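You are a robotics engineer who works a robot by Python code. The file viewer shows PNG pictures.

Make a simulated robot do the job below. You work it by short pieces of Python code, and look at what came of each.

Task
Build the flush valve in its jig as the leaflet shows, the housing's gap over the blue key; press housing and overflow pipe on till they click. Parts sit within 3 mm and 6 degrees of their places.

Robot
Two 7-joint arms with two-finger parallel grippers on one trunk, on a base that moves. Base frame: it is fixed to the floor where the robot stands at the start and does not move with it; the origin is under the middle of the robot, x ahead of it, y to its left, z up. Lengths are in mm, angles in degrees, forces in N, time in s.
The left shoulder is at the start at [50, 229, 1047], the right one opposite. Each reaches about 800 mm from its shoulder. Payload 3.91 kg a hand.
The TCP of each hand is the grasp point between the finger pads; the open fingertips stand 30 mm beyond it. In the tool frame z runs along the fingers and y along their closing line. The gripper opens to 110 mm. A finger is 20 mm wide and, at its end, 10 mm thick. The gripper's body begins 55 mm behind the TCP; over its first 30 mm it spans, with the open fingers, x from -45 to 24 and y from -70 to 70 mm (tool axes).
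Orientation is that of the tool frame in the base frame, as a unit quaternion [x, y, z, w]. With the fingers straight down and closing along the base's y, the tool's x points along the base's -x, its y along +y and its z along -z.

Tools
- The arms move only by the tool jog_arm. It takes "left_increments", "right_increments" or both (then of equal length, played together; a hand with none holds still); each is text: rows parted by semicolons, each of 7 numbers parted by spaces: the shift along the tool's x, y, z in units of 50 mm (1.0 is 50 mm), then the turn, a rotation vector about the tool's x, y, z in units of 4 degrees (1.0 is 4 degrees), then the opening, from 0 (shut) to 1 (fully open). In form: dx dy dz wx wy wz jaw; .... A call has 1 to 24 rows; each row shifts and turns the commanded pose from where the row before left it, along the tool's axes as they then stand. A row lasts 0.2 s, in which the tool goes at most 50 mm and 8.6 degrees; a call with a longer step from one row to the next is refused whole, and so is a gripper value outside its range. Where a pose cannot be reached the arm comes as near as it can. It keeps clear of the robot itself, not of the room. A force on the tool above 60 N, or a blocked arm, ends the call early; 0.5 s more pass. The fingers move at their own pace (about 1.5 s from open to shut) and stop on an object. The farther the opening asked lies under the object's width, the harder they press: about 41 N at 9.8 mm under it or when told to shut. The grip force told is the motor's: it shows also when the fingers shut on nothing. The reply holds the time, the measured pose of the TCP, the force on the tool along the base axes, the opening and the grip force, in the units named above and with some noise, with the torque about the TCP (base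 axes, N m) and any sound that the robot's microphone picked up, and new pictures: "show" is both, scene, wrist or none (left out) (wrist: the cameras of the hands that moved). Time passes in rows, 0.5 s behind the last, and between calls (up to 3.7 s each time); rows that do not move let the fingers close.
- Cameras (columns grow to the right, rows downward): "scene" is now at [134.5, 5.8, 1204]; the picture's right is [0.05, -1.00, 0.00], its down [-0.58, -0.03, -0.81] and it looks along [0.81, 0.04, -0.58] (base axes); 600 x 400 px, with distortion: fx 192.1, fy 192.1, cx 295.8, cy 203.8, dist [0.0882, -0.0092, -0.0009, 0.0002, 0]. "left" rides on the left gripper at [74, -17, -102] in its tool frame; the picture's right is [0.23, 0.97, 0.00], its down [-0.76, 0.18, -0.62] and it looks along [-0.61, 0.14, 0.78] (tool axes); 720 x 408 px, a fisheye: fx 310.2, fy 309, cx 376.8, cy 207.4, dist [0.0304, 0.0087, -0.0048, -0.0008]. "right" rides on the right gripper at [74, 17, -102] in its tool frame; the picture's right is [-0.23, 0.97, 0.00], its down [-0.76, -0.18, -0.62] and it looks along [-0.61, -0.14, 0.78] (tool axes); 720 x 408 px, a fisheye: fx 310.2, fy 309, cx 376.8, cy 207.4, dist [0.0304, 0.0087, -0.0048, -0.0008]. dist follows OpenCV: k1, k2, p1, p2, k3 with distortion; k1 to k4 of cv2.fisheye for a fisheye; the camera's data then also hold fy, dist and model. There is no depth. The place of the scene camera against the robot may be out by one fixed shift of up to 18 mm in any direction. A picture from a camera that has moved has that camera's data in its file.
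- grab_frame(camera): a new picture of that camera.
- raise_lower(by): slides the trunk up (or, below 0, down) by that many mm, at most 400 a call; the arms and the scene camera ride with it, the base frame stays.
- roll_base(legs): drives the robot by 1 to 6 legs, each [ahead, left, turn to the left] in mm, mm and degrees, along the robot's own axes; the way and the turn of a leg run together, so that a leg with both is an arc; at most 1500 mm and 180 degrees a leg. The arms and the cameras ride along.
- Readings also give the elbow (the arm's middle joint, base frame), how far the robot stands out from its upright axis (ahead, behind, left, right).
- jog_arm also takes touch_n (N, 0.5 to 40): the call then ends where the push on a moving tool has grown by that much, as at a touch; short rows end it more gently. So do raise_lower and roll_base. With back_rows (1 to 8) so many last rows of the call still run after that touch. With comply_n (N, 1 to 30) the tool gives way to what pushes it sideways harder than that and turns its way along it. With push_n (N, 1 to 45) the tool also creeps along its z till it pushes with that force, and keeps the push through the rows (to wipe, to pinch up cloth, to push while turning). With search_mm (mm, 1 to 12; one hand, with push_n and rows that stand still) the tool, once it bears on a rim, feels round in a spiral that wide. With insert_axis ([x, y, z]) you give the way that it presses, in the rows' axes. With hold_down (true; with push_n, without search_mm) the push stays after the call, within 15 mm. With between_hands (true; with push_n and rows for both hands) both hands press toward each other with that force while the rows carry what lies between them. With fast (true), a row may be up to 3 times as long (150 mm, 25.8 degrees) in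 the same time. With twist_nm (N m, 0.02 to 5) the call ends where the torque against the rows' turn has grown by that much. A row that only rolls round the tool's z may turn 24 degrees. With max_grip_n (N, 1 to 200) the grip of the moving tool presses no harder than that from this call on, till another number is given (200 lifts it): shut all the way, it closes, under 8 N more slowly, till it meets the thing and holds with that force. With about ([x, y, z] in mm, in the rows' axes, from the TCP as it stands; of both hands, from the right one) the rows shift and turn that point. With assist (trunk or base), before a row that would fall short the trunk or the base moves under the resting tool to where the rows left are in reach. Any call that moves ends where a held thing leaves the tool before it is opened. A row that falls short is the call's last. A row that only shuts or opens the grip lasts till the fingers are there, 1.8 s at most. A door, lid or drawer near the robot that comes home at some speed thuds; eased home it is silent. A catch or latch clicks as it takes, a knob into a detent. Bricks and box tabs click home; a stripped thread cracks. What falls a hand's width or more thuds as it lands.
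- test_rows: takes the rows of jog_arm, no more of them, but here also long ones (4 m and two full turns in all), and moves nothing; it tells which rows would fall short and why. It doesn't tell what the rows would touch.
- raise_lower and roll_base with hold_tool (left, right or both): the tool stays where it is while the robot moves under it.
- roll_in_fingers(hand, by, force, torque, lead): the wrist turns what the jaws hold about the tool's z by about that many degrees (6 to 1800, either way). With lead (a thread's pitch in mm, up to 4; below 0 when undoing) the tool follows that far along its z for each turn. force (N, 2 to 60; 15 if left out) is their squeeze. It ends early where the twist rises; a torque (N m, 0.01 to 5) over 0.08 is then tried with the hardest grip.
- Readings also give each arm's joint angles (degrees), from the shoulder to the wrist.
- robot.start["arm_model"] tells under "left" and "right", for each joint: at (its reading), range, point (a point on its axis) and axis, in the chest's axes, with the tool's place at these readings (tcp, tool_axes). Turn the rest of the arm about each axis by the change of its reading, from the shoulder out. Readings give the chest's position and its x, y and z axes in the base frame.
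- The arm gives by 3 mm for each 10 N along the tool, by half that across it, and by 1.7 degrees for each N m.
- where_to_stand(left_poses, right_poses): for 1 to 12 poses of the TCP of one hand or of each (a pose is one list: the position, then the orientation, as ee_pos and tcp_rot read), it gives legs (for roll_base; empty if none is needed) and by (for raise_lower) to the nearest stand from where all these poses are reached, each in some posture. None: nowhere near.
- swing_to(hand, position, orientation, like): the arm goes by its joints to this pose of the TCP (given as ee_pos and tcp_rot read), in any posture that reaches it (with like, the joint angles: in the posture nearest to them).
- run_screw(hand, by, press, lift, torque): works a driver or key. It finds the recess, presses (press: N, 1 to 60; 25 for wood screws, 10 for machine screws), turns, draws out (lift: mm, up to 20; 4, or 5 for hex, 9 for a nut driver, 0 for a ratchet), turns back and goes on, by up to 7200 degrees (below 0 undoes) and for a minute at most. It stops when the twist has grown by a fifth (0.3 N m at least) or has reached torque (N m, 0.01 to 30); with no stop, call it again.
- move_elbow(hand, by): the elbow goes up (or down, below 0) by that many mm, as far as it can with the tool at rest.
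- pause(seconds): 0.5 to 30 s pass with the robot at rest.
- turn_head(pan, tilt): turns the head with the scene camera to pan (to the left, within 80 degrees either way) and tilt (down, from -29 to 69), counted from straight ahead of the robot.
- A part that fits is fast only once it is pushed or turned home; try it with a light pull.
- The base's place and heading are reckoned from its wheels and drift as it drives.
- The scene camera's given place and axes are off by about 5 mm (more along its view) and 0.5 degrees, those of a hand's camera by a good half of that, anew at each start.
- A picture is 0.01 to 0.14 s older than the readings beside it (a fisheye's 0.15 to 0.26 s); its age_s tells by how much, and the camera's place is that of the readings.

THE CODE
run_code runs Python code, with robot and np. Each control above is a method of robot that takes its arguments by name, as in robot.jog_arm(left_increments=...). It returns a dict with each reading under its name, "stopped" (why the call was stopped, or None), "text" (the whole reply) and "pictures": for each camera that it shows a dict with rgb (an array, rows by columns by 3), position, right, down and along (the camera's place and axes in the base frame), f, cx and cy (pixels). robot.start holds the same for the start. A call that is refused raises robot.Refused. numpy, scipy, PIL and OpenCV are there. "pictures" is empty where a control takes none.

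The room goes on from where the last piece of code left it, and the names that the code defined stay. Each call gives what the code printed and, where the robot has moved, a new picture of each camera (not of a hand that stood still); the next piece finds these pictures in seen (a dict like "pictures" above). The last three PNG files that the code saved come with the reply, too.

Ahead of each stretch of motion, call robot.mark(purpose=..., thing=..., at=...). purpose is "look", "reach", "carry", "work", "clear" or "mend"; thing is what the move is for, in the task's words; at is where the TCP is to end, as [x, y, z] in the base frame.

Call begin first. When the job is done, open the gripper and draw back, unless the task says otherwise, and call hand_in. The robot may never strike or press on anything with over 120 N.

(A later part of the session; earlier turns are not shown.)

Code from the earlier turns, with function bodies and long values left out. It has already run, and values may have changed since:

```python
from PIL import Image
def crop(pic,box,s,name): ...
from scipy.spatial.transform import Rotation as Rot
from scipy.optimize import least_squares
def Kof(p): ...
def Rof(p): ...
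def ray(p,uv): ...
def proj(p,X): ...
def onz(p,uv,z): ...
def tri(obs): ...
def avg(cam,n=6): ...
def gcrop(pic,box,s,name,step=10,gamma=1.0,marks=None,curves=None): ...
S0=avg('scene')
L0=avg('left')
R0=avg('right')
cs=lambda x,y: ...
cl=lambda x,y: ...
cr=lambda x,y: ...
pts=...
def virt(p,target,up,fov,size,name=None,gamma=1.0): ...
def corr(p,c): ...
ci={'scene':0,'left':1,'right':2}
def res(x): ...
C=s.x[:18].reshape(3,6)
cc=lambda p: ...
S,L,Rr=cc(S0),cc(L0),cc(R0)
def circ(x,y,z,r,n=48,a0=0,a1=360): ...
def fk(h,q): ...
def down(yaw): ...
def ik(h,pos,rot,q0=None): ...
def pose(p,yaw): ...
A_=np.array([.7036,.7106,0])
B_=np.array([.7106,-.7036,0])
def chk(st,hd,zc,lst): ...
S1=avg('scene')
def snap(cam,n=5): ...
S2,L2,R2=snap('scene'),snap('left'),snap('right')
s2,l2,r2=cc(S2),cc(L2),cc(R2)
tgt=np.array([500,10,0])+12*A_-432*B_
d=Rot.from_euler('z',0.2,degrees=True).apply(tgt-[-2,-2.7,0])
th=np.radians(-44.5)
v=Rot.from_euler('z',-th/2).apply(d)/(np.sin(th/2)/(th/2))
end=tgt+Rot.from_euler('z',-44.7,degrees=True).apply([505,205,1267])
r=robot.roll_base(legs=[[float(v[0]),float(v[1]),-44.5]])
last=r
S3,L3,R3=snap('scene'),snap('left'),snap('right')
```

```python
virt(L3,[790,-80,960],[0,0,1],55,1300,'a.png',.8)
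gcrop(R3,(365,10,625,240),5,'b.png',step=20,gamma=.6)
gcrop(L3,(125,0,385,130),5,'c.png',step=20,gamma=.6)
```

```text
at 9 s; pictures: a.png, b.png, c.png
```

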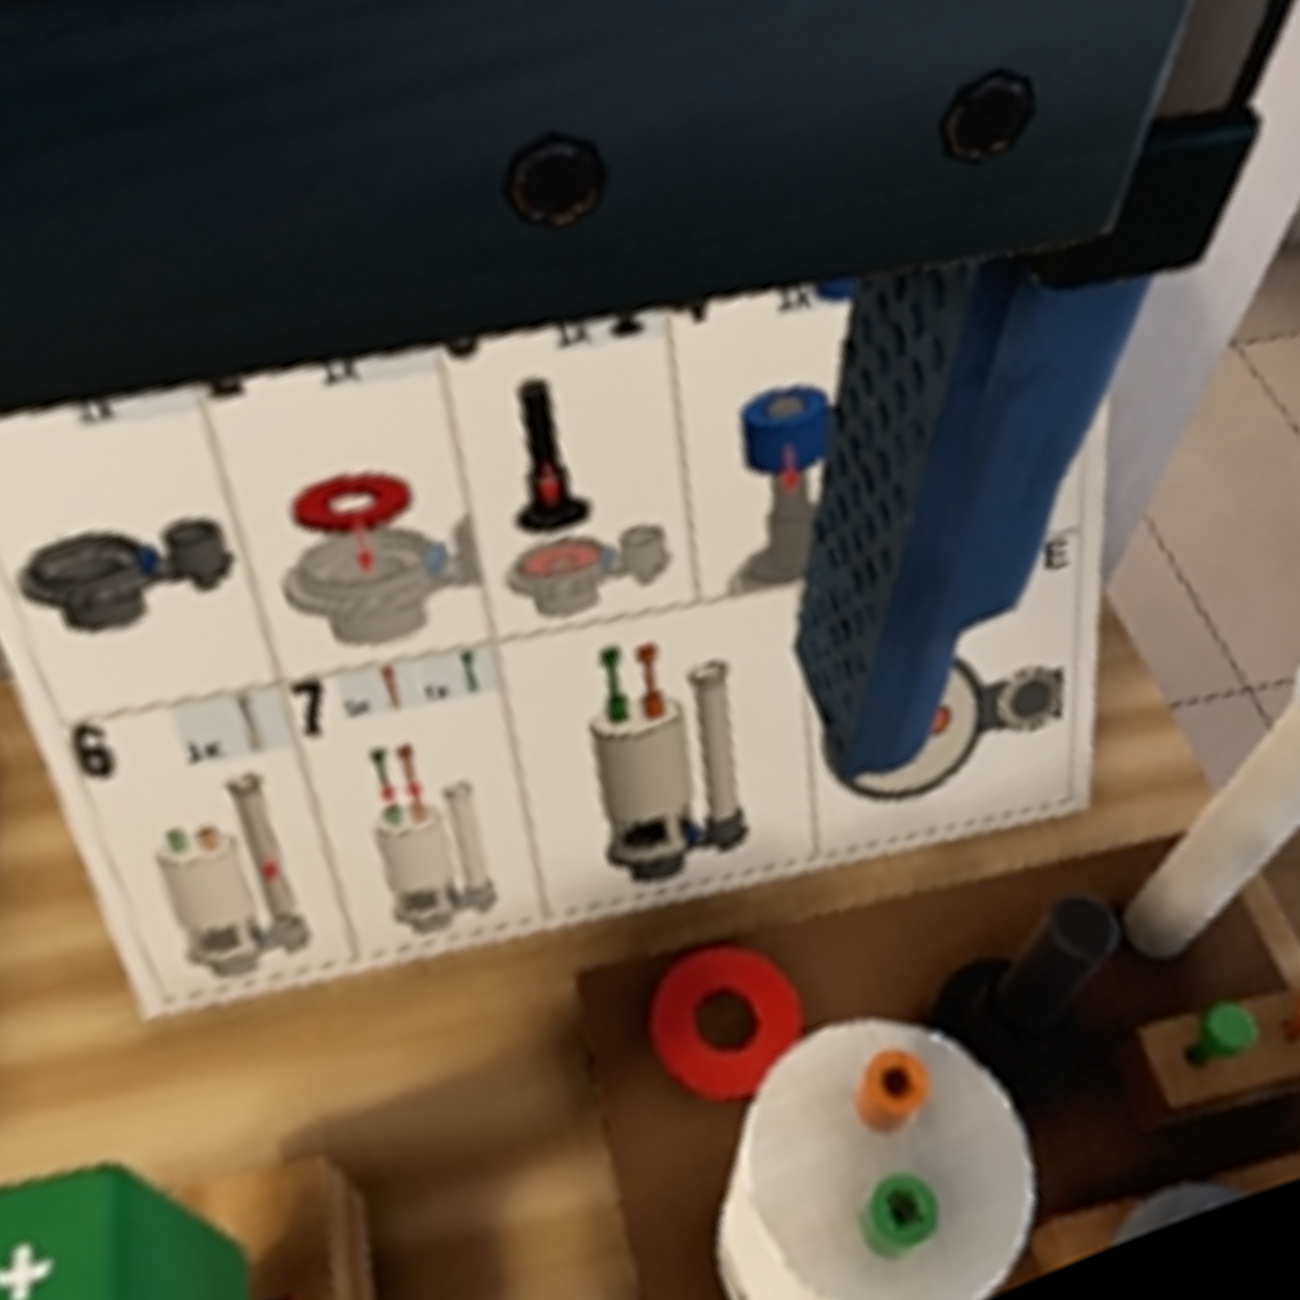

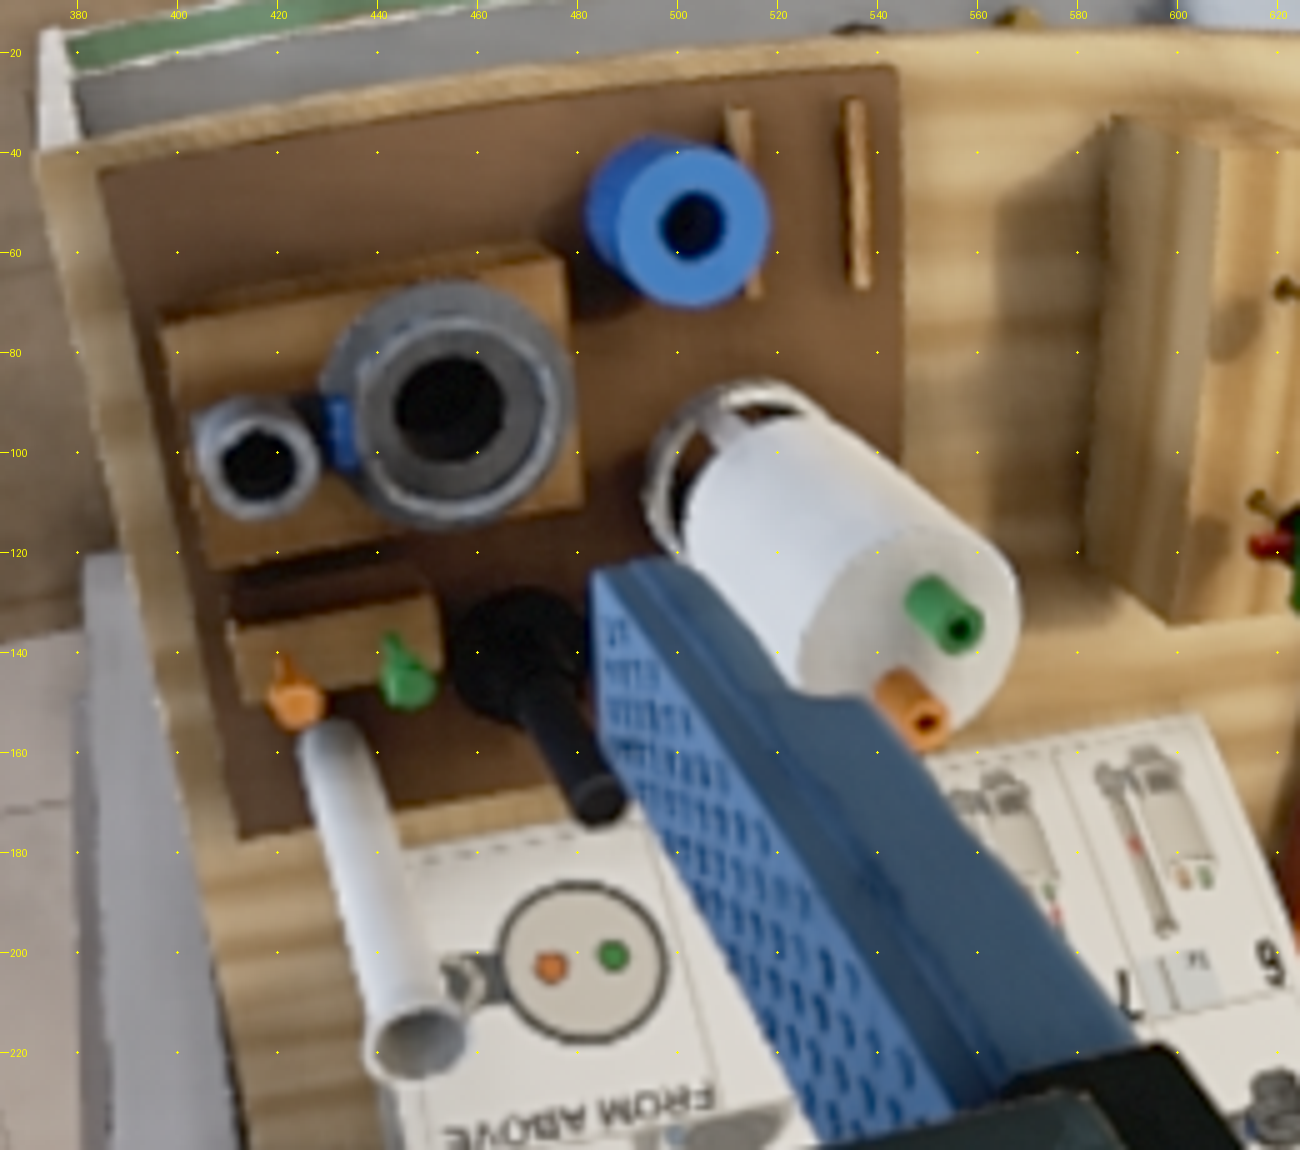

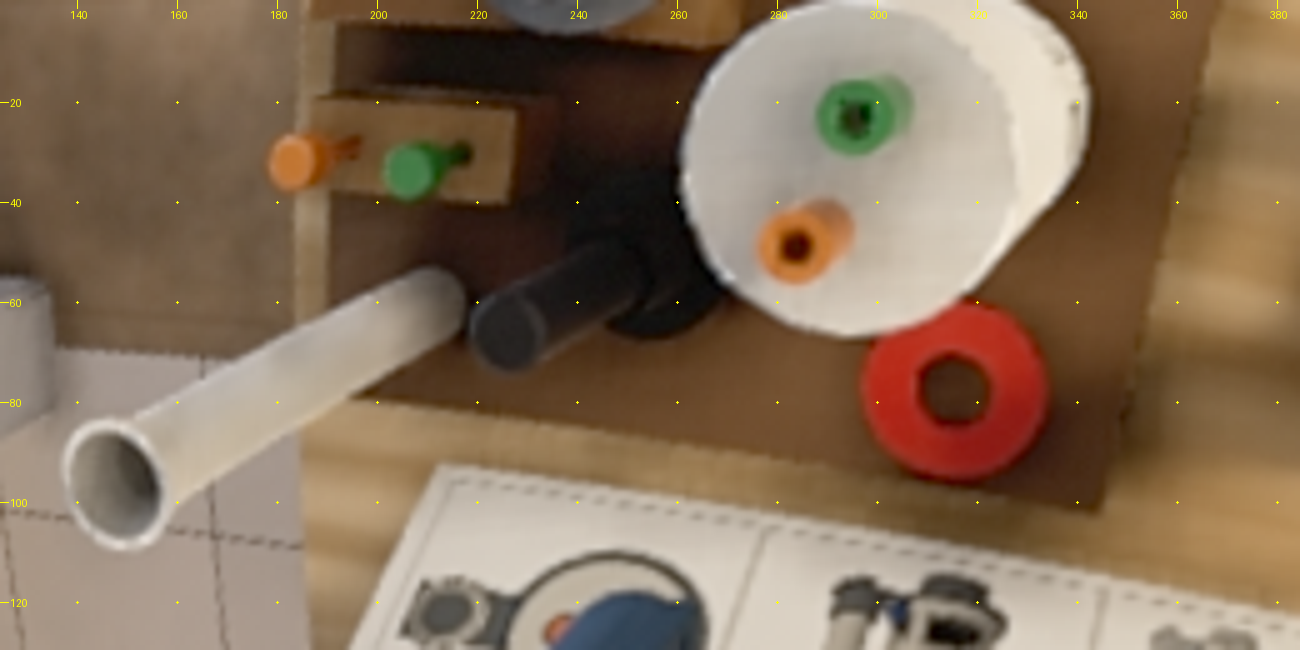

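```python
for p in (S0,L0,R0,S1,S2,L2,R2): p['old']=True
OBS={k:list(v) for k,v in pts.items() if k!='rodblk'}
def add(p,box,s,**kw):
    for k,(x,y) in kw.items(): OBS.setdefault(k,[]).append((p,np.array([box[0]+x/s-.5,box[1]+y/s-.5])))
add(R2,(350,30),4.5,matN=(503,95),matL=(987,510),matR=(92,660),matF=(583,913),sock=(455,413),orange=(305,608),green=(396,660),float=(824,503),stem=(470,851),seal=(558,830),pipe=(277,957),jigfar=(586,620),jigR=(315,440),leafBR=(148,741))
add(L2,(60,0),3.5,matL=(1090,305),matR=(278,190),orange=(338,120),green=(398,192),float=(861,197),stem=(378,376),pipe=(88,343),jigL=(781,107),jigfar=(616,245),base=(612,97),leafBR=(313,280),leafg=(349,507),leafo=(312,468))
add(L0,(10,0),3.5,leafo=(289,649),leafBR=(284,403))
add(S0,(220,130),7,gsl=(422,117),osl=(502,106),seal=(598,393))
add(R3,(365,10),5,matN=(100,172),matL=(895,63),matR=(240,840),sock=(258,466),orange=(297,706),green=(409,688),float=(693,226),stem=(598,799),pipe=(415,1043),jigL=(562,261),jigfar=(583,505),jigR=(211,571),base=(454,417),leafg=(613,956),leafo=(551,967),gsl=(960,628),osl=(927,722))
add(L3,(125,0),5,orange=(293,162),green=(409,172),stem=(508,333),pipe=(113,484),seal=(953,389),gsl=(855,118),osl=(796,246),matF=(1101,513),leafBR=(440,465))
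T_=np.zeros(3)
def corr2(p,C,T):
    q=corr(p,C[ci[p['cam']]])
    if p.get('old'):
        Rz=Rot.from_euler('z',T[2],degrees=True).as_matrix(); o=np.array([550,0,0])
        q['position']=Rz@(q['position']-o)+o+[T[0],T[1],0]
        for k in('right','down','along'): q[k]=Rz@q[k]
    return q
def BA(verbose=True):
    global C,T_,W
    names=[k for k in OBS if len(OBS[k])>1]
    pics={}
    for i,k in enumerate(names):
        for p,uv in OBS[k]: pics.setdefault(id(p),[p,[],[]]); pics[id(p)][1].append(i); pics[id(p)][2].append(uv)
    def res(x):
        C=x[:18].reshape(3,6); T=x[18:21]; X=x[21:].reshape(-1,3); r=[]
        for p,I,U in pics.values(): r+=list(((proj(corr2(p,C,T),X[I])-np.array(U))/0.4).ravel())
        r+=list(C[0]/[10,10,10,.4,.4,.4])+list(C[1]/[2,2,3,.25,.25,.25])+list(C[2]/[2,2,3,.25,.25,.25])
        g=lambda k:X[names.index(k)]
        r+=[(g('matL')[2]-g(k)[2])*3 for k in('matN','matR','matF')]+[(g('jigL')[2]-g('jigR')[2])*3,(g('jigL')[2]-g('jigfar')[2])*3,(g('gsl')[2]-g('osl')[2])*3]
        return np.array(r)
    x0=np.r_[C.ravel(),T_,np.concatenate([tri([(corr2(p,C,T_),uv) for p,uv in OBS[k]])[0] for k in names])]
    s=least_squares(res,x0,loss='soft_l1'); C=s.x[:18].reshape(3,6); T_=s.x[18:21]
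    sd=np.sqrt(np.diag(np.linalg.inv(s.jac.T@s.jac)))
    W=dict(zip(names,s.x[21:].reshape(-1,3)))
    print(C,T_,s.cost,len(s.fun)-len(x0)); print('sd',sd[6:18])
    if verbose:
      for i,k in enumerate(names): print(k,W[k],sd[21+3*i:24+3*i],[round(float(np.linalg.norm(proj(corr2(p,C,T_),W[k])-uv)),1) for p,uv in OBS[k]])
cc=lambda p:corr2(p,C,T_)
BA()
d=W['osl']-W['gsl'];print(np.degrees(np.arctan2(d[1],d[0])),np.linalg.norm(d),(W['osl']+W['gsl'])/2)
d=W['sock']-W['base'];print(np.degrees(np.arctan2(d[1],d[0])),np.linalg.norm(d[:2]))
d=W['jigR']-W['jigfar'];print(np.degrees(np.arctan2(d[1],d[0])),np.linalg.norm(d[:2]))
```

```text
[[ 5.41  8.32  1.59 -0.04 -0.13  0.23]
 [-1.66 -0.34 -1.91 -0.36  0.14 -0.01]
 [ 3.28  0.04  0.23  0.07  0.24  0.45]] [4.16 1.65 0.08] 72.39548802538312 127
sd [2.47 1.62 2.54 0.1  0.18 0.17 2.9  1.58 2.37 0.12 0.16 0.18]
orange [514.74 -96.56 933.81] [2.52 2.52 2.33] [1.1, 0.2, 0.4, 1.1, 0.8, 0.4, 0.4]
green [542.85 -68.66 933.76] [2.49 2.47 2.29] [0.8, 0.2, 0.3, 1.1, 1.1, 0.3, 0.4]
float [534.01 113.64 895.  ] [2.45 2.29 2.5 ] [0.0, 0.3, 0.4, 0.4, 0.3]
matL [570.27 212.78 860.38] [2.57 2.31 2.38] [0.2, 0.1, 0.5, 1.0, 0.8, 0.6]
matN [367.63   8.45 860.25] [2.57 2.5  2.4 ] [0.5, 0.1, 0.5, 0.9]
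matR [ 564.79 -186.72  860.44] [2.71 2.72 2.39] [0.5, 0.6, 0.5, 0.3, 0.4, 0.6]
sock [455.44 -35.43 924.17] [2.58 2.4  2.61] [0.4, 0.5, 1.4, 0.2]
base [503.7   12.63 907.57] [2.53 2.47 2.7 ] [0.9, 2.0, 0.4, 0.3]
stem [604.41 -54.2  975.26] [2.51 2.52 2.32] [0.6, 1.2, 0.7, 1.2, 1.2, 0.4]
jigL [504.75  75.88 894.31] [2.44 2.32 2.35] [0.2, 0.5, 1.6, 0.2]
jigfar [568.17  12.61 894.28] [2.45 2.37 2.34] [0.3, 0.2, 0.6, 0.7, 0.4, 0.3]
jigR [472.68 -81.91 894.3 ] [2.54 2.5  2.37] [0.7, 0.3, 0.6, 0.6]
ghole [542.66 -68.12 896.97] [2.53 2.49 2.36] [0.3, 0.2, 0.4]
ohole [514.11 -96.27 897.28] [2.56 2.54 2.37] [0.5, 0.1, 0.3]
leafg [ 702.6  -120.91  916.25] [2.86 2.8  2.55] [0.0, 0.1, 0.1, 0.1]
matF [767.48  16.72 860.31] [2.64 2.73 2.4 ] [0.4, 0.2]
seal [702.26   2.63 867.55] [2.6  2.59 2.71] [0.3, 0.3, 0.2]
pipe [ 565.56 -127.93 1049.11] [2.6  2.7  2.39] [0.5, 0.5, 0.6, 1.1]
leafBR [ 612.79 -173.89  855.25] [2.75 2.81 2.61] [1.1, 0.3, 0.2, 0.6]
leafo [ 683.71 -139.72  916.23] [2.96 2.95 2.7 ] [0.2, 0.1, 0.2]
gsl [ 620.3    69.89 1028.82] [2.41 2.34 2.28] [0.2, 0.3, 0.2]
osl [ 635.63   42.31 1028.8 ] [2.42 2.37 2.28] [0.2, 0.3, 0.1]
-60.932379429763415 31.54886990617804 [ 627.97   56.1  1028.81]
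-135.11643046964903 68.10997247435266
-135.29532220735817 134.35680658326137
at 9 s; pictures: none, as the robot has not moved
```

```python
def mont(ims,cols,name):
    w=max(i.width for i in ims);h=max(i.height for i in ims);rows=-(-len(ims)//cols)
    M=Image.new('RGB',(w*cols,h*rows))
    for k,i in enumerate(ims): M.paste(i,(k%cols*w,k//cols*h))
    M.save(name)
mont([gcrop(L0,(205,105,285,185),8,None,gamma=.55),gcrop(L0,(460,160,540,240),8,None,gamma=.55),gcrop(R0,(215,160,295,240),8,None,gamma=.55),gcrop(R0,(470,110,550,190),8,None,gamma=.55)],2,'a.png')
scr={'left':[(179,260),(279,282),(514,312),(577,314)],'right':[(180,314),(241,311),(466,284),(563,263)]}
mont([gcrop(p,(u-20,v-20,u+20,v+20),8,None,gamma=.4) for p in (L2,R2) for u,v in scr[p['cam']]],4,'b.png')
mont([gcrop(L3,(100,100,640,370),2.4,None,gamma=.5,step=50),gcrop(R3,(120,100,660,370),2.4,None,gamma=.5,step=50)],1,'c.png')
```

```text
at 9 s; pictures: a.png, b.png, c.png
```

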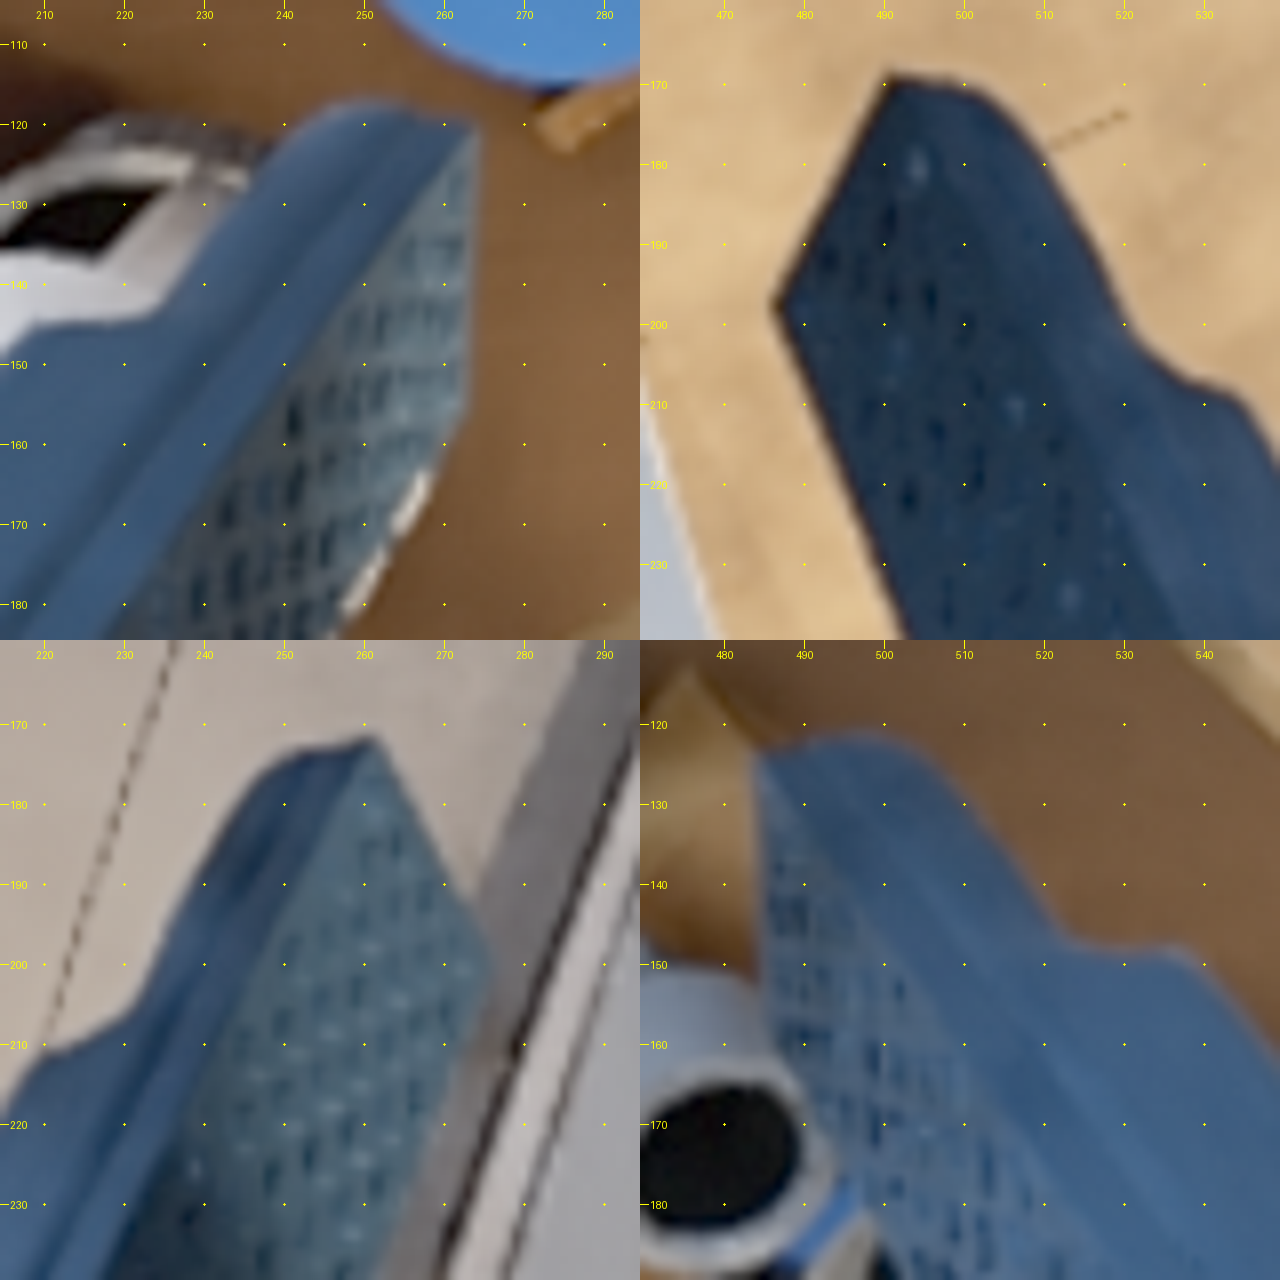

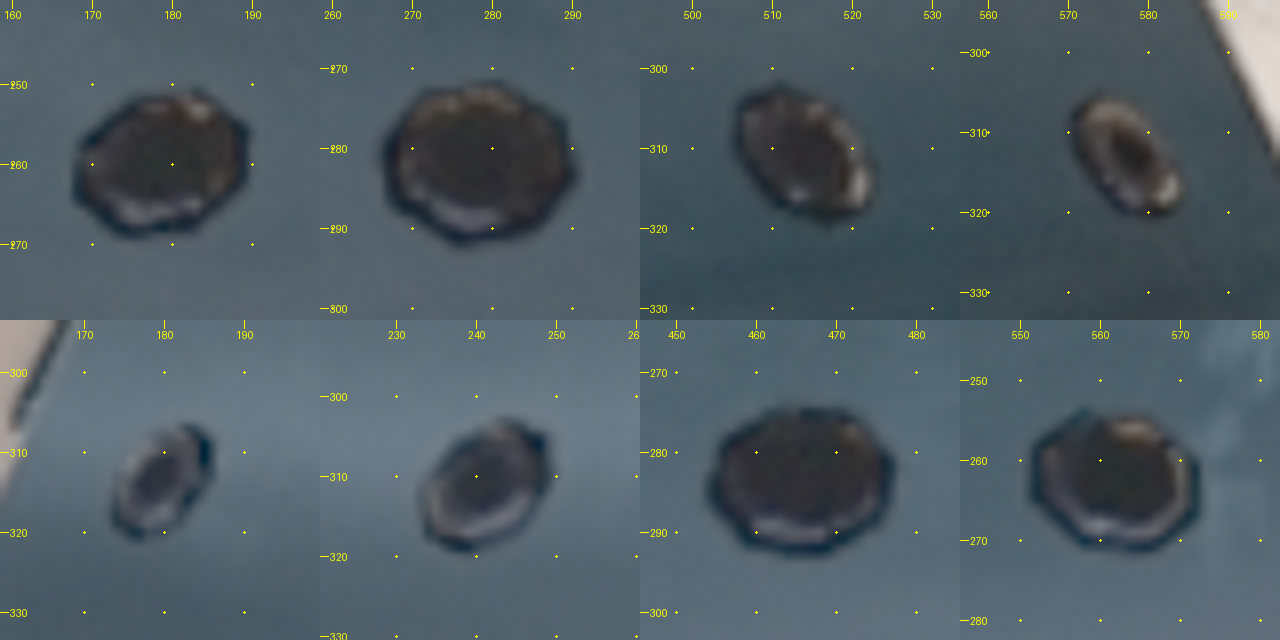

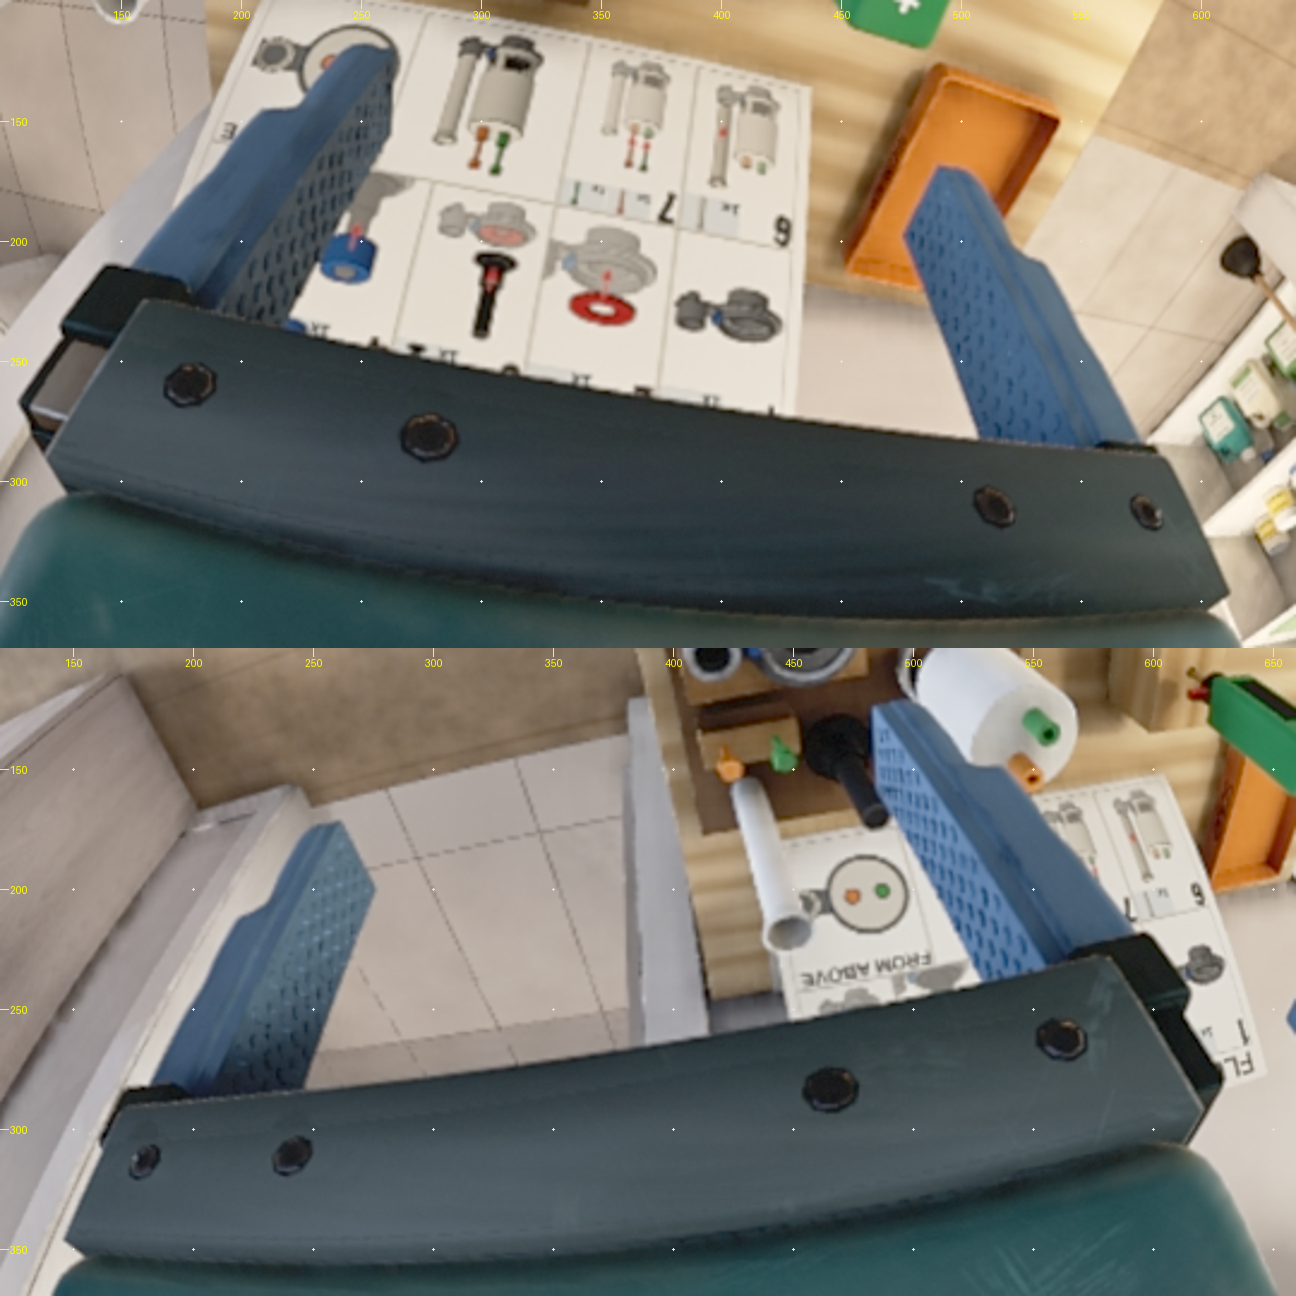

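```python
rd=[(L0,[503.9,204.5,1066.9],[0,1,.001,0]),(L2,[505.2,204.7,1217.5],[-.001,1,.001,0]),(L3,last['left_ee_pos'],last['left_tcp_rot']),(R0,[327.6,-128.8,1098.4],[0,1,0,0]),(R2,[328.8,-129.1,1246.8],[0,1,0,0]),(R3,last['right_ee_pos'],last['right_tcp_rot'])]
np.set_printoptions(precision=4)
for p,t,q in rd:
    Rt=Rot.from_quat(q).as_matrix(); print(p['cam'],Rt.T@(p['position']-t),(Rof(p)@Rt).ravel())
print(last['left_tcp_rot'],last['left_ee_pos'])
np.set_printoptions(precision=2)
def toolcam(h):
    p=dict(L0 if h=='left' else R0); s=1 if h=='left' else -1
    al=np.array([-.608,.1415*s,.7812]);al/=np.linalg.norm(al); ri=np.array([al[1],-al[0],0]);ri/=np.linalg.norm(ri)
    p.update(position=np.array([74,-17.*s,-102]),along=al,right=ri,down=np.cross(al,ri),old=False); return p
TC={h:toolcam(h) for h in('left','right')}
tipuv={'left':[(264.3,120),(262.7,156),(490.3,168.7),(476,197.8)],'right':[(261.3,171.5),(276,200),(483.2,123.3),(485,159)]}
scr={'left':[(178.7,260),(278.3,282),(513.9,310.9),(577.3,312.9)],'right':[(179.8,313.7),(241,311),(465.6,283.5),(561.9,262.6)]}
tips=np.array([[10,-55,30],[-10,-55,30],[10,55,30],[-10,55,30.]])
for h in TC:
    print(h,(proj(TC[h],tips)-tipuv[h]).ravel(),(proj(cc(TC[h]),tips)-tipuv[h]).ravel())
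for i in range(4):
    print(tri([(TC[h],np.array(tipuv[h][i])) for h in TC]),tri([(TC[h],np.array(scr[h][i])) for h in TC]))
```

```text
left [  72.5     -15.2948 -102.6308] [ 0.2272  0.9739  0.0019 -0.7605  0.1786 -0.6242 -0.6083  0.1404  0.7812]
left [  74.0334  -16.5485 -101.7334] [ 0.2264  0.974   0.001  -0.7618  0.1777 -0.623  -0.607   0.1403  0.7822]
left [  73.6737  -16.0337 -101.3   ] [ 0.2246  0.9745 -0.     -0.7613  0.1755 -0.6242 -0.6082  0.1402  0.7813]
right [  73.8   18.  -102.7] [-0.2276  0.9738 -0.0023 -0.7611 -0.1794 -0.6233 -0.6073 -0.1401  0.782 ]
right [  73.5   17.3 -104.9] [-0.227   0.9739 -0.0024 -0.7614 -0.179  -0.6231 -0.6072 -0.1396  0.7821]
right [  74.6929   16.7927 -101.9128] [-0.2273  0.9738 -0.0015 -0.7606 -0.1785 -0.6241 -0.6081 -0.1407  0.7813]
[0.375, 0.927, 0.0, 0.0] [706.8, 117.3, 1268.6]
left [ 2.75  1.6   2.76  1.5  -4.97 -2.03 -5.5  -0.88] [ 6.49  1.18  6.25  0.69 -3.95 -2.68 -4.44 -2.01]
right [ 6.97 -4.83  7.1  -3.08  3.35 -1.7   3.14 -1.5 ] [-0.69 -3.56 -0.06 -1.99 -4.98 -2.68 -4.47 -2.28]
(array([ 15.21, -52.95,  18.2 ]), [array([-0.3,  2.2]), array([-0.6, -1.9])]) (array([ 24.65, -45.84, -67.1 ]), [array([-0.2,  1. ]), array([-0.1, -0.8])])
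(array([ -3.06, -53.22,  18.81]), [array([-0.2,  1.3]), array([-0.3, -1.2])]) (array([ 26.19, -24.55, -68.14]), [array([-0.1,  0.5]), array([-0. , -0.4])])
(array([17.63, 48.71, 13.33]), [array([-0. ,  0.1]), array([-0. , -0.2])]) (array([ 29.1 ,  22.37, -70.15]), [array([ 0. , -0.4]), array([0.1, 0.5])])
(array([ 0.97, 48.45, 12.51]), [array([-0.1,  0.6]), array([-0.1, -0.6])]) (array([ 30.26,  39.98, -70.89]), [array([ 0. , -0.6]), array([0.1, 0.7])])
at 9 s; pictures: none, as the robot has not moved
```

```python
G=np.array([10,55,30,19,25,50,-62.]);DP={}
def corr3(p,C,T,d):
    q=corr2(p,C,T); return corr(q,d)
def BA(verbose=True,show=None):
    global C,T_,W,G
    names=[k for k in OBS if len(OBS[k])>1]
    pics={}
    for i,k in enumerate(names):
        for p,uv in OBS[k]: pics.setdefault(id(p),[p,[],[]]); pics[id(p)][1].append(i); pics[id(p)][2].append(uv)
    n=len(pics); o=28+6*n
    def res(x):
        C=x[:18].reshape(3,6); T=x[18:21]; G=x[21:28]; D=x[28:o].reshape(-1,6); X=x[o:].reshape(-1,3); r=[]
        for (p,I,U),d in zip(pics.values(),D): r+=list(((proj(corr3(p,C,T,d),X[I])-np.array(U))/p.get('sig',0.35)).ravel())+list(d/[.7,.7,.7,.06,.06,.06])
        r+=list(C[0]/[10,10,10,.4,.4,.4])+list(C[1]/[2,2,3,.25,.25,.25])+list(C[2]/[2,2,3,.25,.25,.25])
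        tp=np.array([[G[0],-G[1],G[2]],[-G[0],-G[1],G[2]],[G[0],G[1],G[2]],[-G[0],G[1],G[2]]]); sc=np.array([[G[3],y,G[6]] for y in(-G[5],-G[4],G[4],G[5])])
        for h in TC:
            q=corr(TC[h],C[ci[h]]); r+=list(((proj(q,tp)-tipuv[h])/.5).ravel())+list(((proj(q,sc)-scr[h])/.3).ravel())
        r+=list((G[:3]-[10,54.95,30])/[.3,.3,.6])
        g=lambda k:X[names.index(k)]
        r+=[(g('matL')[2]-g(k)[2])*3 for k in('matN','matR','matF')]+[(g('jigL')[2]-g('jigR')[2])*3,(g('jigL')[2]-g('jigfar')[2])*3,(g('gsl')[2]-g('osl')[2])*3]
        return np.array(r)
    x0=np.r_[C.ravel(),T_,G,np.concatenate([DP.get(k,np.zeros(6)) for k in pics]),np.concatenate([W[k] if k in W else tri([(corr2(p,C,T_),uv) for p,uv in OBS[k]])[0] for k in names])]
    s=least_squares(res,x0,loss='soft_l1',f_scale=2,max_nfev=40); C=s.x[:18].reshape(3,6); T_=s.x[18:21];G=s.x[21:28]
    DP.update(zip(pics,s.x[28:o].reshape(-1,6)))
    sd=np.sqrt(np.diag(np.linalg.inv(s.jac.T@s.jac)))
    W=dict(zip(names,s.x[o:].reshape(-1,3)))
    print(C,T_,G,2*s.cost,len(s.fun)-len(x0)); print('sd',sd[6:18])
    for i,k in enumerate(names):
        if verbose and (show is None or k in show): print(k,W[k],sd[o+3*i:o+3+3*i],[round(float(np.linalg.norm(proj(cc(p),W[k])-uv)),1) for p,uv in OBS[k]])
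cc=lambda p:corr3(p,C,T_,DP.get(id(p),np.zeros(6)))
BA()
```

```text
[[ 6.58 11.23  3.65 -0.17 -0.18  0.15]
 [-1.46 -0.7   5.12 -0.07  0.18 -0.18]
 [ 2.13 -1.71  2.1  -0.04  0.17  0.29]] [ 1.69 -0.16  0.11] [  9.6   55.27  29.64  22.35  25.27  46.03 -63.03] 193.89013124411846 155
sd [0.23 0.49 0.99 0.12 0.09 0.05 0.23 0.48 1.   0.11 0.08 0.05]
orange [516.19 -99.95 926.34] [0.99 1.1  1.54] [0.9, 0.1, 0.7, 0.5, 0.5, 0.3, 0.4]
green [544.5  -71.54 926.35] [0.99 1.06 1.53] [0.6, 0.3, 0.5, 0.3, 0.8, 0.7, 0.0]
float [534.46 112.04 887.65] [1.06 0.95 1.79] [0.1, 0.3, 0.3, 0.4, 0.3]
matL [570.37 211.74 852.87] [1.17 1.02 1.83] [0.2, 0.1, 0.6, 0.5, 0.8, 0.5]
matN [366.25   5.56 852.71] [0.98 1.07 1.85] [0.3, 0.1, 0.3, 1.0]
matR [ 566.5  -191.23  852.87] [1.21 1.35 1.83] [0.6, 0.3, 0.1, 0.2, 0.4, 0.4]
sock [455.48 -38.42 917.39] [1.11 1.01 1.85] [0.3, 0.6, 0.6, 0.1]
base [504.49   9.8  899.79] [1.11 1.08 1.84] [0.8, 1.8, 0.8, 0.3]
stem [606.19 -56.43 968.12] [1.   1.06 1.5 ] [0.3, 1.3, 0.4, 0.6, 0.7, 0.2]
jigL [505.2   73.84 886.83] [0.99 0.97 1.65] [0.2, 0.6, 1.1, 0.2]
jigfar [569.38  10.34 886.76] [1.06 1.   1.64] [0.4, 0.1, 0.4, 0.2, 0.2, 0.3]
jigR [472.97 -85.42 886.83] [1.06 1.1  1.67] [0.6, 0.5, 1.1, 0.9]
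ghole [544.17 -71.37 889.16] [1.11 1.12 1.68] [0.4, 0.1, 0.2]
ohole [ 515.51 -100.02  889.46] [1.1  1.16 1.67] [0.4, 0.1, 0.3]
leafg [ 706.64 -125.06  907.27] [1.62 1.47 1.99] [0.2, 0.1, 0.0, 0.2]
matF [769.03  15.55 852.78] [1.47 1.2  1.86] [0.5, 0.3]
seal [703.81   1.06 859.55] [1.31 1.12 2.08] [0.3, 0.3, 0.1]
pipe [ 568.21 -131.48 1042.04] [0.97 1.18 1.44] [0.7, 0.4, 0.6, 0.5]
leafBR [ 614.75 -177.28  847.52] [1.28 1.43 2.  ] [0.9, 0.1, 0.3, 0.2]
leafo [ 688.09 -144.79  906.67] [1.7  1.71 2.15] [0.1, 0.1, 0.1]
gsl [ 622.19   68.38 1022.36] [0.92 0.84 1.43] [0.1, 0.3, 0.2]
osl [ 637.66   40.71 1022.34] [0.94 0.88 1.44] [0.3, 0.2, 0.0]
at 9 s; pictures: none, as the robot has not moved
```

```python
from scipy.spatial.transform import Slerp
from scipy.ndimage import gaussian_filter1d
ST={h:dict(p=np.array(last[h+'_ee_pos'],float),R=Rot.from_quat(last[h+'_tcp_rot']),jaw=1.0) for h in('left','right')}
def campose(p):
    t=TC[p['cam']]; Rt=Rof(p).T@Rof(t); return p['position']-Rt@t['position'],Rot.from_matrix(Rt)
for h,p in(('left',L3),('right',R3)): ST[h]['p']=(ST[h]['p']+campose(p)[0])/2
def yawof(R):
    x=-R.as_matrix()[:,0]; return np.degrees(np.arctan2(x[1],x[0]))
def dense(h,wps,smooth):
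    Ps=[ST[h]['p']];Rs=[ST[h]['R']];Js=[ST[h]['jaw']]
    for w in wps:
        Ps.append(np.array(w[0],float)); Rs.append(Rs[-1] if w[1] is None else w[1] if isinstance(w[1],Rot) else down(w[1])); Js.append(Js[-1] if len(w)<3 or w[2] is None else w[2])
    Ps=np.array(Ps); ln=[max(np.linalg.norm(Ps[i+1]-Ps[i]),5.5*np.degrees((Rs[i].inv()*Rs[i+1]).magnitude()),1e-3) for i in range(len(wps))]
    s=np.r_[0,np.cumsum(ln)]; u=np.linspace(0,s[-1],401)
    Pd=np.stack([np.interp(u,s,Ps[:,k]) for k in range(3)],1)
    if smooth and len(wps)>1:
        ext=np.r_[2*Pd[0]-Pd[:0:-1],Pd,2*Pd[-1]-Pd[-2::-1]]
        Pd=gaussian_filter1d(ext,min(smooth/(s[-1]/400),90),axis=0)[400:801]
    sl=Slerp(s,Rot.concatenate(Rs))
    def at(t):
        x=min(t*s[-1],s[-1]); return np.array([np.interp(x,u,Pd[:,k]) for k in range(3)]),sl(x),float(np.interp(x,s,Js))
    return at,s[-1]
def plan(paths,v=36,smooth=18,still=0,ease=True):
    fs={h:dense(h,w,smooth) for h,w in paths.items()}; Lm=max(f[1] for f in fs.values())
    for n in range(1,25-still):
        w=np.array([min(1,(i+1)/2.5,(n-i)/3) if ease else 1 for i in range(n)],float); w/=w.sum()
        if w.max()*Lm<=v: break
    ts=np.cumsum(w); out={};end={}
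    for h,(at,_) in fs.items():
        p,R=ST[h]['p'],ST[h]['R']; rows=[]
        for t in ts:
            p2,R2_,j=at(t); rows.append(list(R.inv().apply(p2-p)/50)+list(np.degrees((R.inv()*R2_).as_rotvec())/4)+[j]); p,R=p2,R2_
        rows+=[[0]*6+[j]]*still
        out[h+'_increments']=';'.join(' '.join('%.5f'%x for x in r) for r in rows); end[h]=dict(p=p,R=R,jaw=j)
    return out,end
def rep(r,hs):
    print('t',r['time_s'],'stopped:',r['stopped'],[l for l in r['text'].split('\n') if not l.startswith(('left_','right_','time_s','trunk','robot x','stands','chest','head'))],'chest z',r['chest position'][2])
    for h in hs:
        R=Rot.from_quat(r[h+'_tcp_rot'])
        print(' ',h,r[h+'_ee_pos'],'err',np.array(r[h+'_ee_pos'])-ST[h]['p'],'yaw %.1f'%yawof(R),'tilt',np.degrees(R.as_matrix()[:2,2]),'F',r[h+'_ft_force'],'T',r[h+'_ft_torque'],'w',r[h+'_gripper_width'],r[h+'_finger_force'],'\n    q',r[h+'_joint angles'],'elbow',r[h+'_elbow'])
LOG=[]
def go(paths,v=36,smooth=18,still=0,ease=True,test=False,**kw):
    global last
    out,end=plan(paths,v,smooth,still,ease)
    if test: print(robot.test_rows(**out)['text']); return
    r=robot.jog_arm(**out,**kw); last=r; LOG.append(r)
    for h in paths: ST[h]=end[h]
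    rep(r,paths)
    if r['stopped'] or 'push_n' in kw or 'comply_n' in kw:
        for h in paths: ST[h]['p']=np.array(r[h+'_ee_pos'],float); ST[h]['R']=Rot.from_quat(r[h+'_tcp_rot'])
    return r
def grip(h,j,n=1,**kw):
    global last
    r=robot.jog_arm(**{h+'_increments':';'.join(['0 0 0 0 0 0 %.4f'%j]*n)},**kw); ST[h]['jaw']=j; last=r; LOG.append(r); rep(r,[h]); return r
def mark(pu,th,at): robot.mark(purpose=pu,thing=th,at=[round(float(x),1) for x in at])
J=np.array([504.5,9.8,0]); ab=lambda a,b,z:J+a*A_+b*B_+[0,0,z]
toab=lambda p:np.array([(p-J)@A_,(p-J)@B_,p[2]])
for k in ['seal','stem','float','pipe','green','orange','gsl','osl']: print(k,toab(W[k]))
print(toab(ST['left']['p']),toab(ST['right']['p']))
H=(W['gsl']+W['osl'])/2
go({'right':[([H[0]-15,H[1],1140],-30),([H[0],H[1],1075],-30),([H[0],H[1],980],-30)],'left':[(ab(340,70,1240),-44)]},test=True)
```

```text
seal [134.02 147.78 859.55]
stem [ 24.49 118.86 968.12]
float [ 93.73 -50.65 887.65]
pipe [ -55.57  144.68 1042.04]
green [-29.65  85.66 926.35]
orange [-69.76  85.53 926.34]
gsl [ 124.44   42.41 1022.36]
osl [ 115.66   72.87 1022.34]
[ 219.13   68.29 1268.25] [-115.57 -105.36 1298.05]
every row is in reach
at 9 s; pictures: scene
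```

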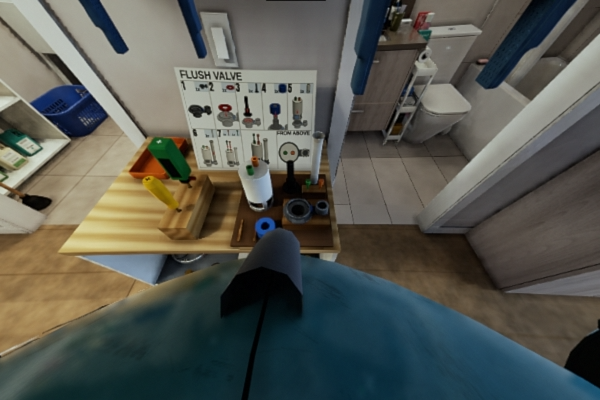

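```python
mark('reach','housing',[H[0],H[1],980])
go({'right':[([H[0]-25,H[1]-3,1150],-32),([H[0],H[1],1075],-30)],'left':[(ab(350,30,1235),-44)]},v=42,smooth=25)
R4,L4,S4=snap('right'),snap('left'),snap('scene')
print(campose(R4)[0],ST['right']['p'])
gcrop(cc(R4),(150,0,560,260),3.2,'a.png',step=20,gamma=.7,marks=[W[k] for k in W],curves=[circ(H[0],H[1],1002,40)])
```

```text
t 11.4 stopped: None ["left joints allow a turn about the tool's z of: [20.0, -320.0]", "right joints allow a turn about the tool's z of: [300.0, -40.0]"] chest z 1247.8
  right [632.3, 57.3, 1076.9] err [2.38 2.75 1.9 ] yaw -30.3 tilt [-0.22  0.06] F [1.4, 0.7, -0.3] T [-0.02, -0.02, -0.01] w 109.8 0.0 
    q [95.7, -9.7, -95.6, 56.4, -81.7, 87.9, -128.4] elbow [346.1, -32.3, 1274.1]
  left [772.4, 238.1, 1234.2] err [ 0.32  0.7  -0.8 ] yaw -44.0 tilt [0. 0.] F [-0.2, 0.5, 0.0] T [0.01, 0.0, 0.0] w 109.9 0.0 
    q [115.2, 56.6, -93.1, 88.3, -76.2, 108.2, -146.4] elbow [693.1, 511.6, 1327.2]
[ 630.26   58.02 1077.04] [ 629.92   54.55 1075.  ]
at 12 s; pictures: scene, right, left, a.png
```

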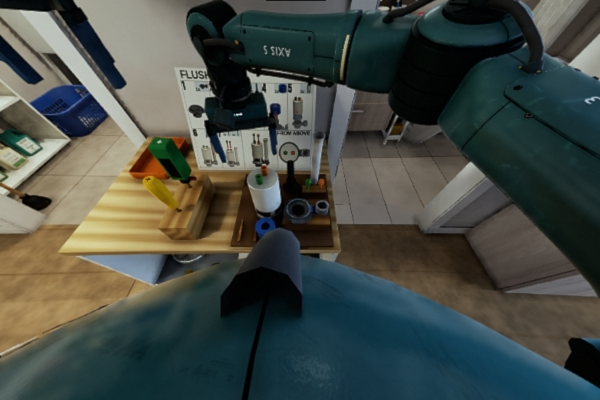

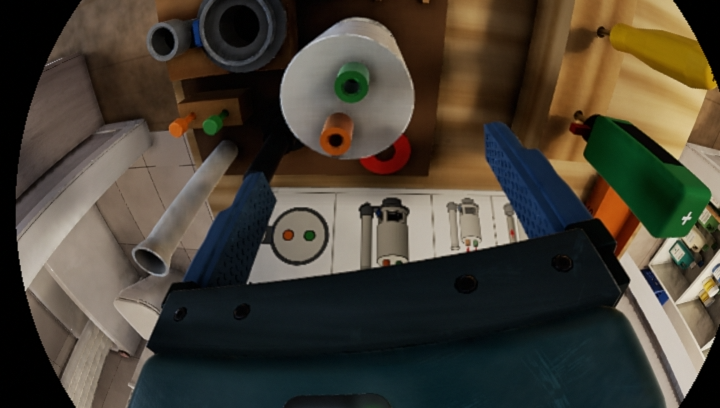

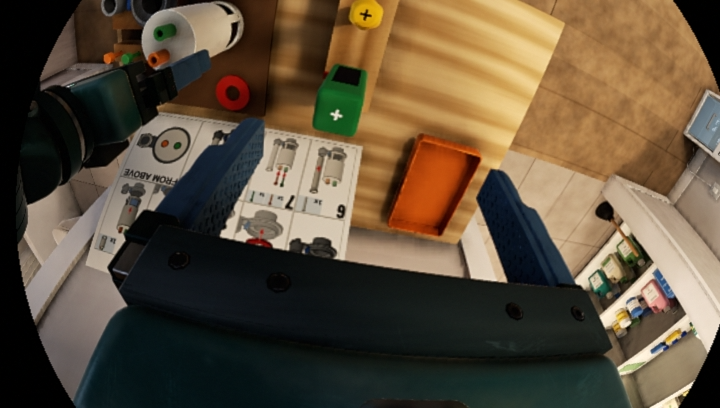

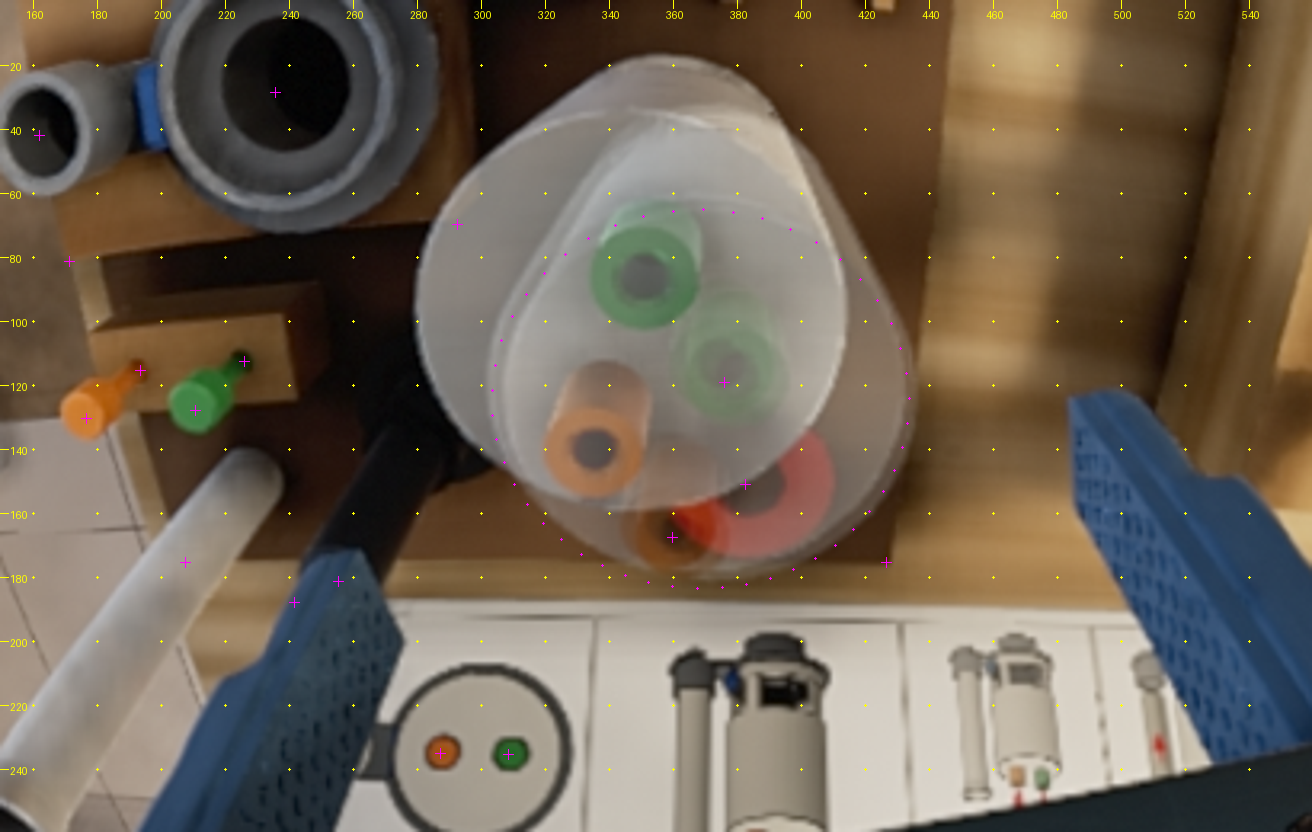

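```python
a=robot.grab_frame(camera='right')['pictures']['right']
R4,L4,S4=snap('right'),snap('left'),snap('scene')
print(np.abs(a['rgb'].astype(float)-R4['rgbf']).mean(),np.abs(seen['right']['rgb'].astype(float)-R4['rgbf']).mean())
print(campose(R4)[0],ST['right']['p'],R4['sd'])
gcrop(cc(R4),(120,0,450,290),4,'a.png',step=20,gamma=.7,marks=[W[k] for k in W])
gcrop(cc(L4),(80,0,300,180),6,'b.png',step=20,gamma=.7,marks=[W[k] for k in W])
```

```text
2.8980292385472284 3.224985246024346
[ 630.22   57.99 1077.03] [ 629.92   54.55 1075.  ] [0. 0. 0.]
at 12 s; pictures: a.png, b.png
```

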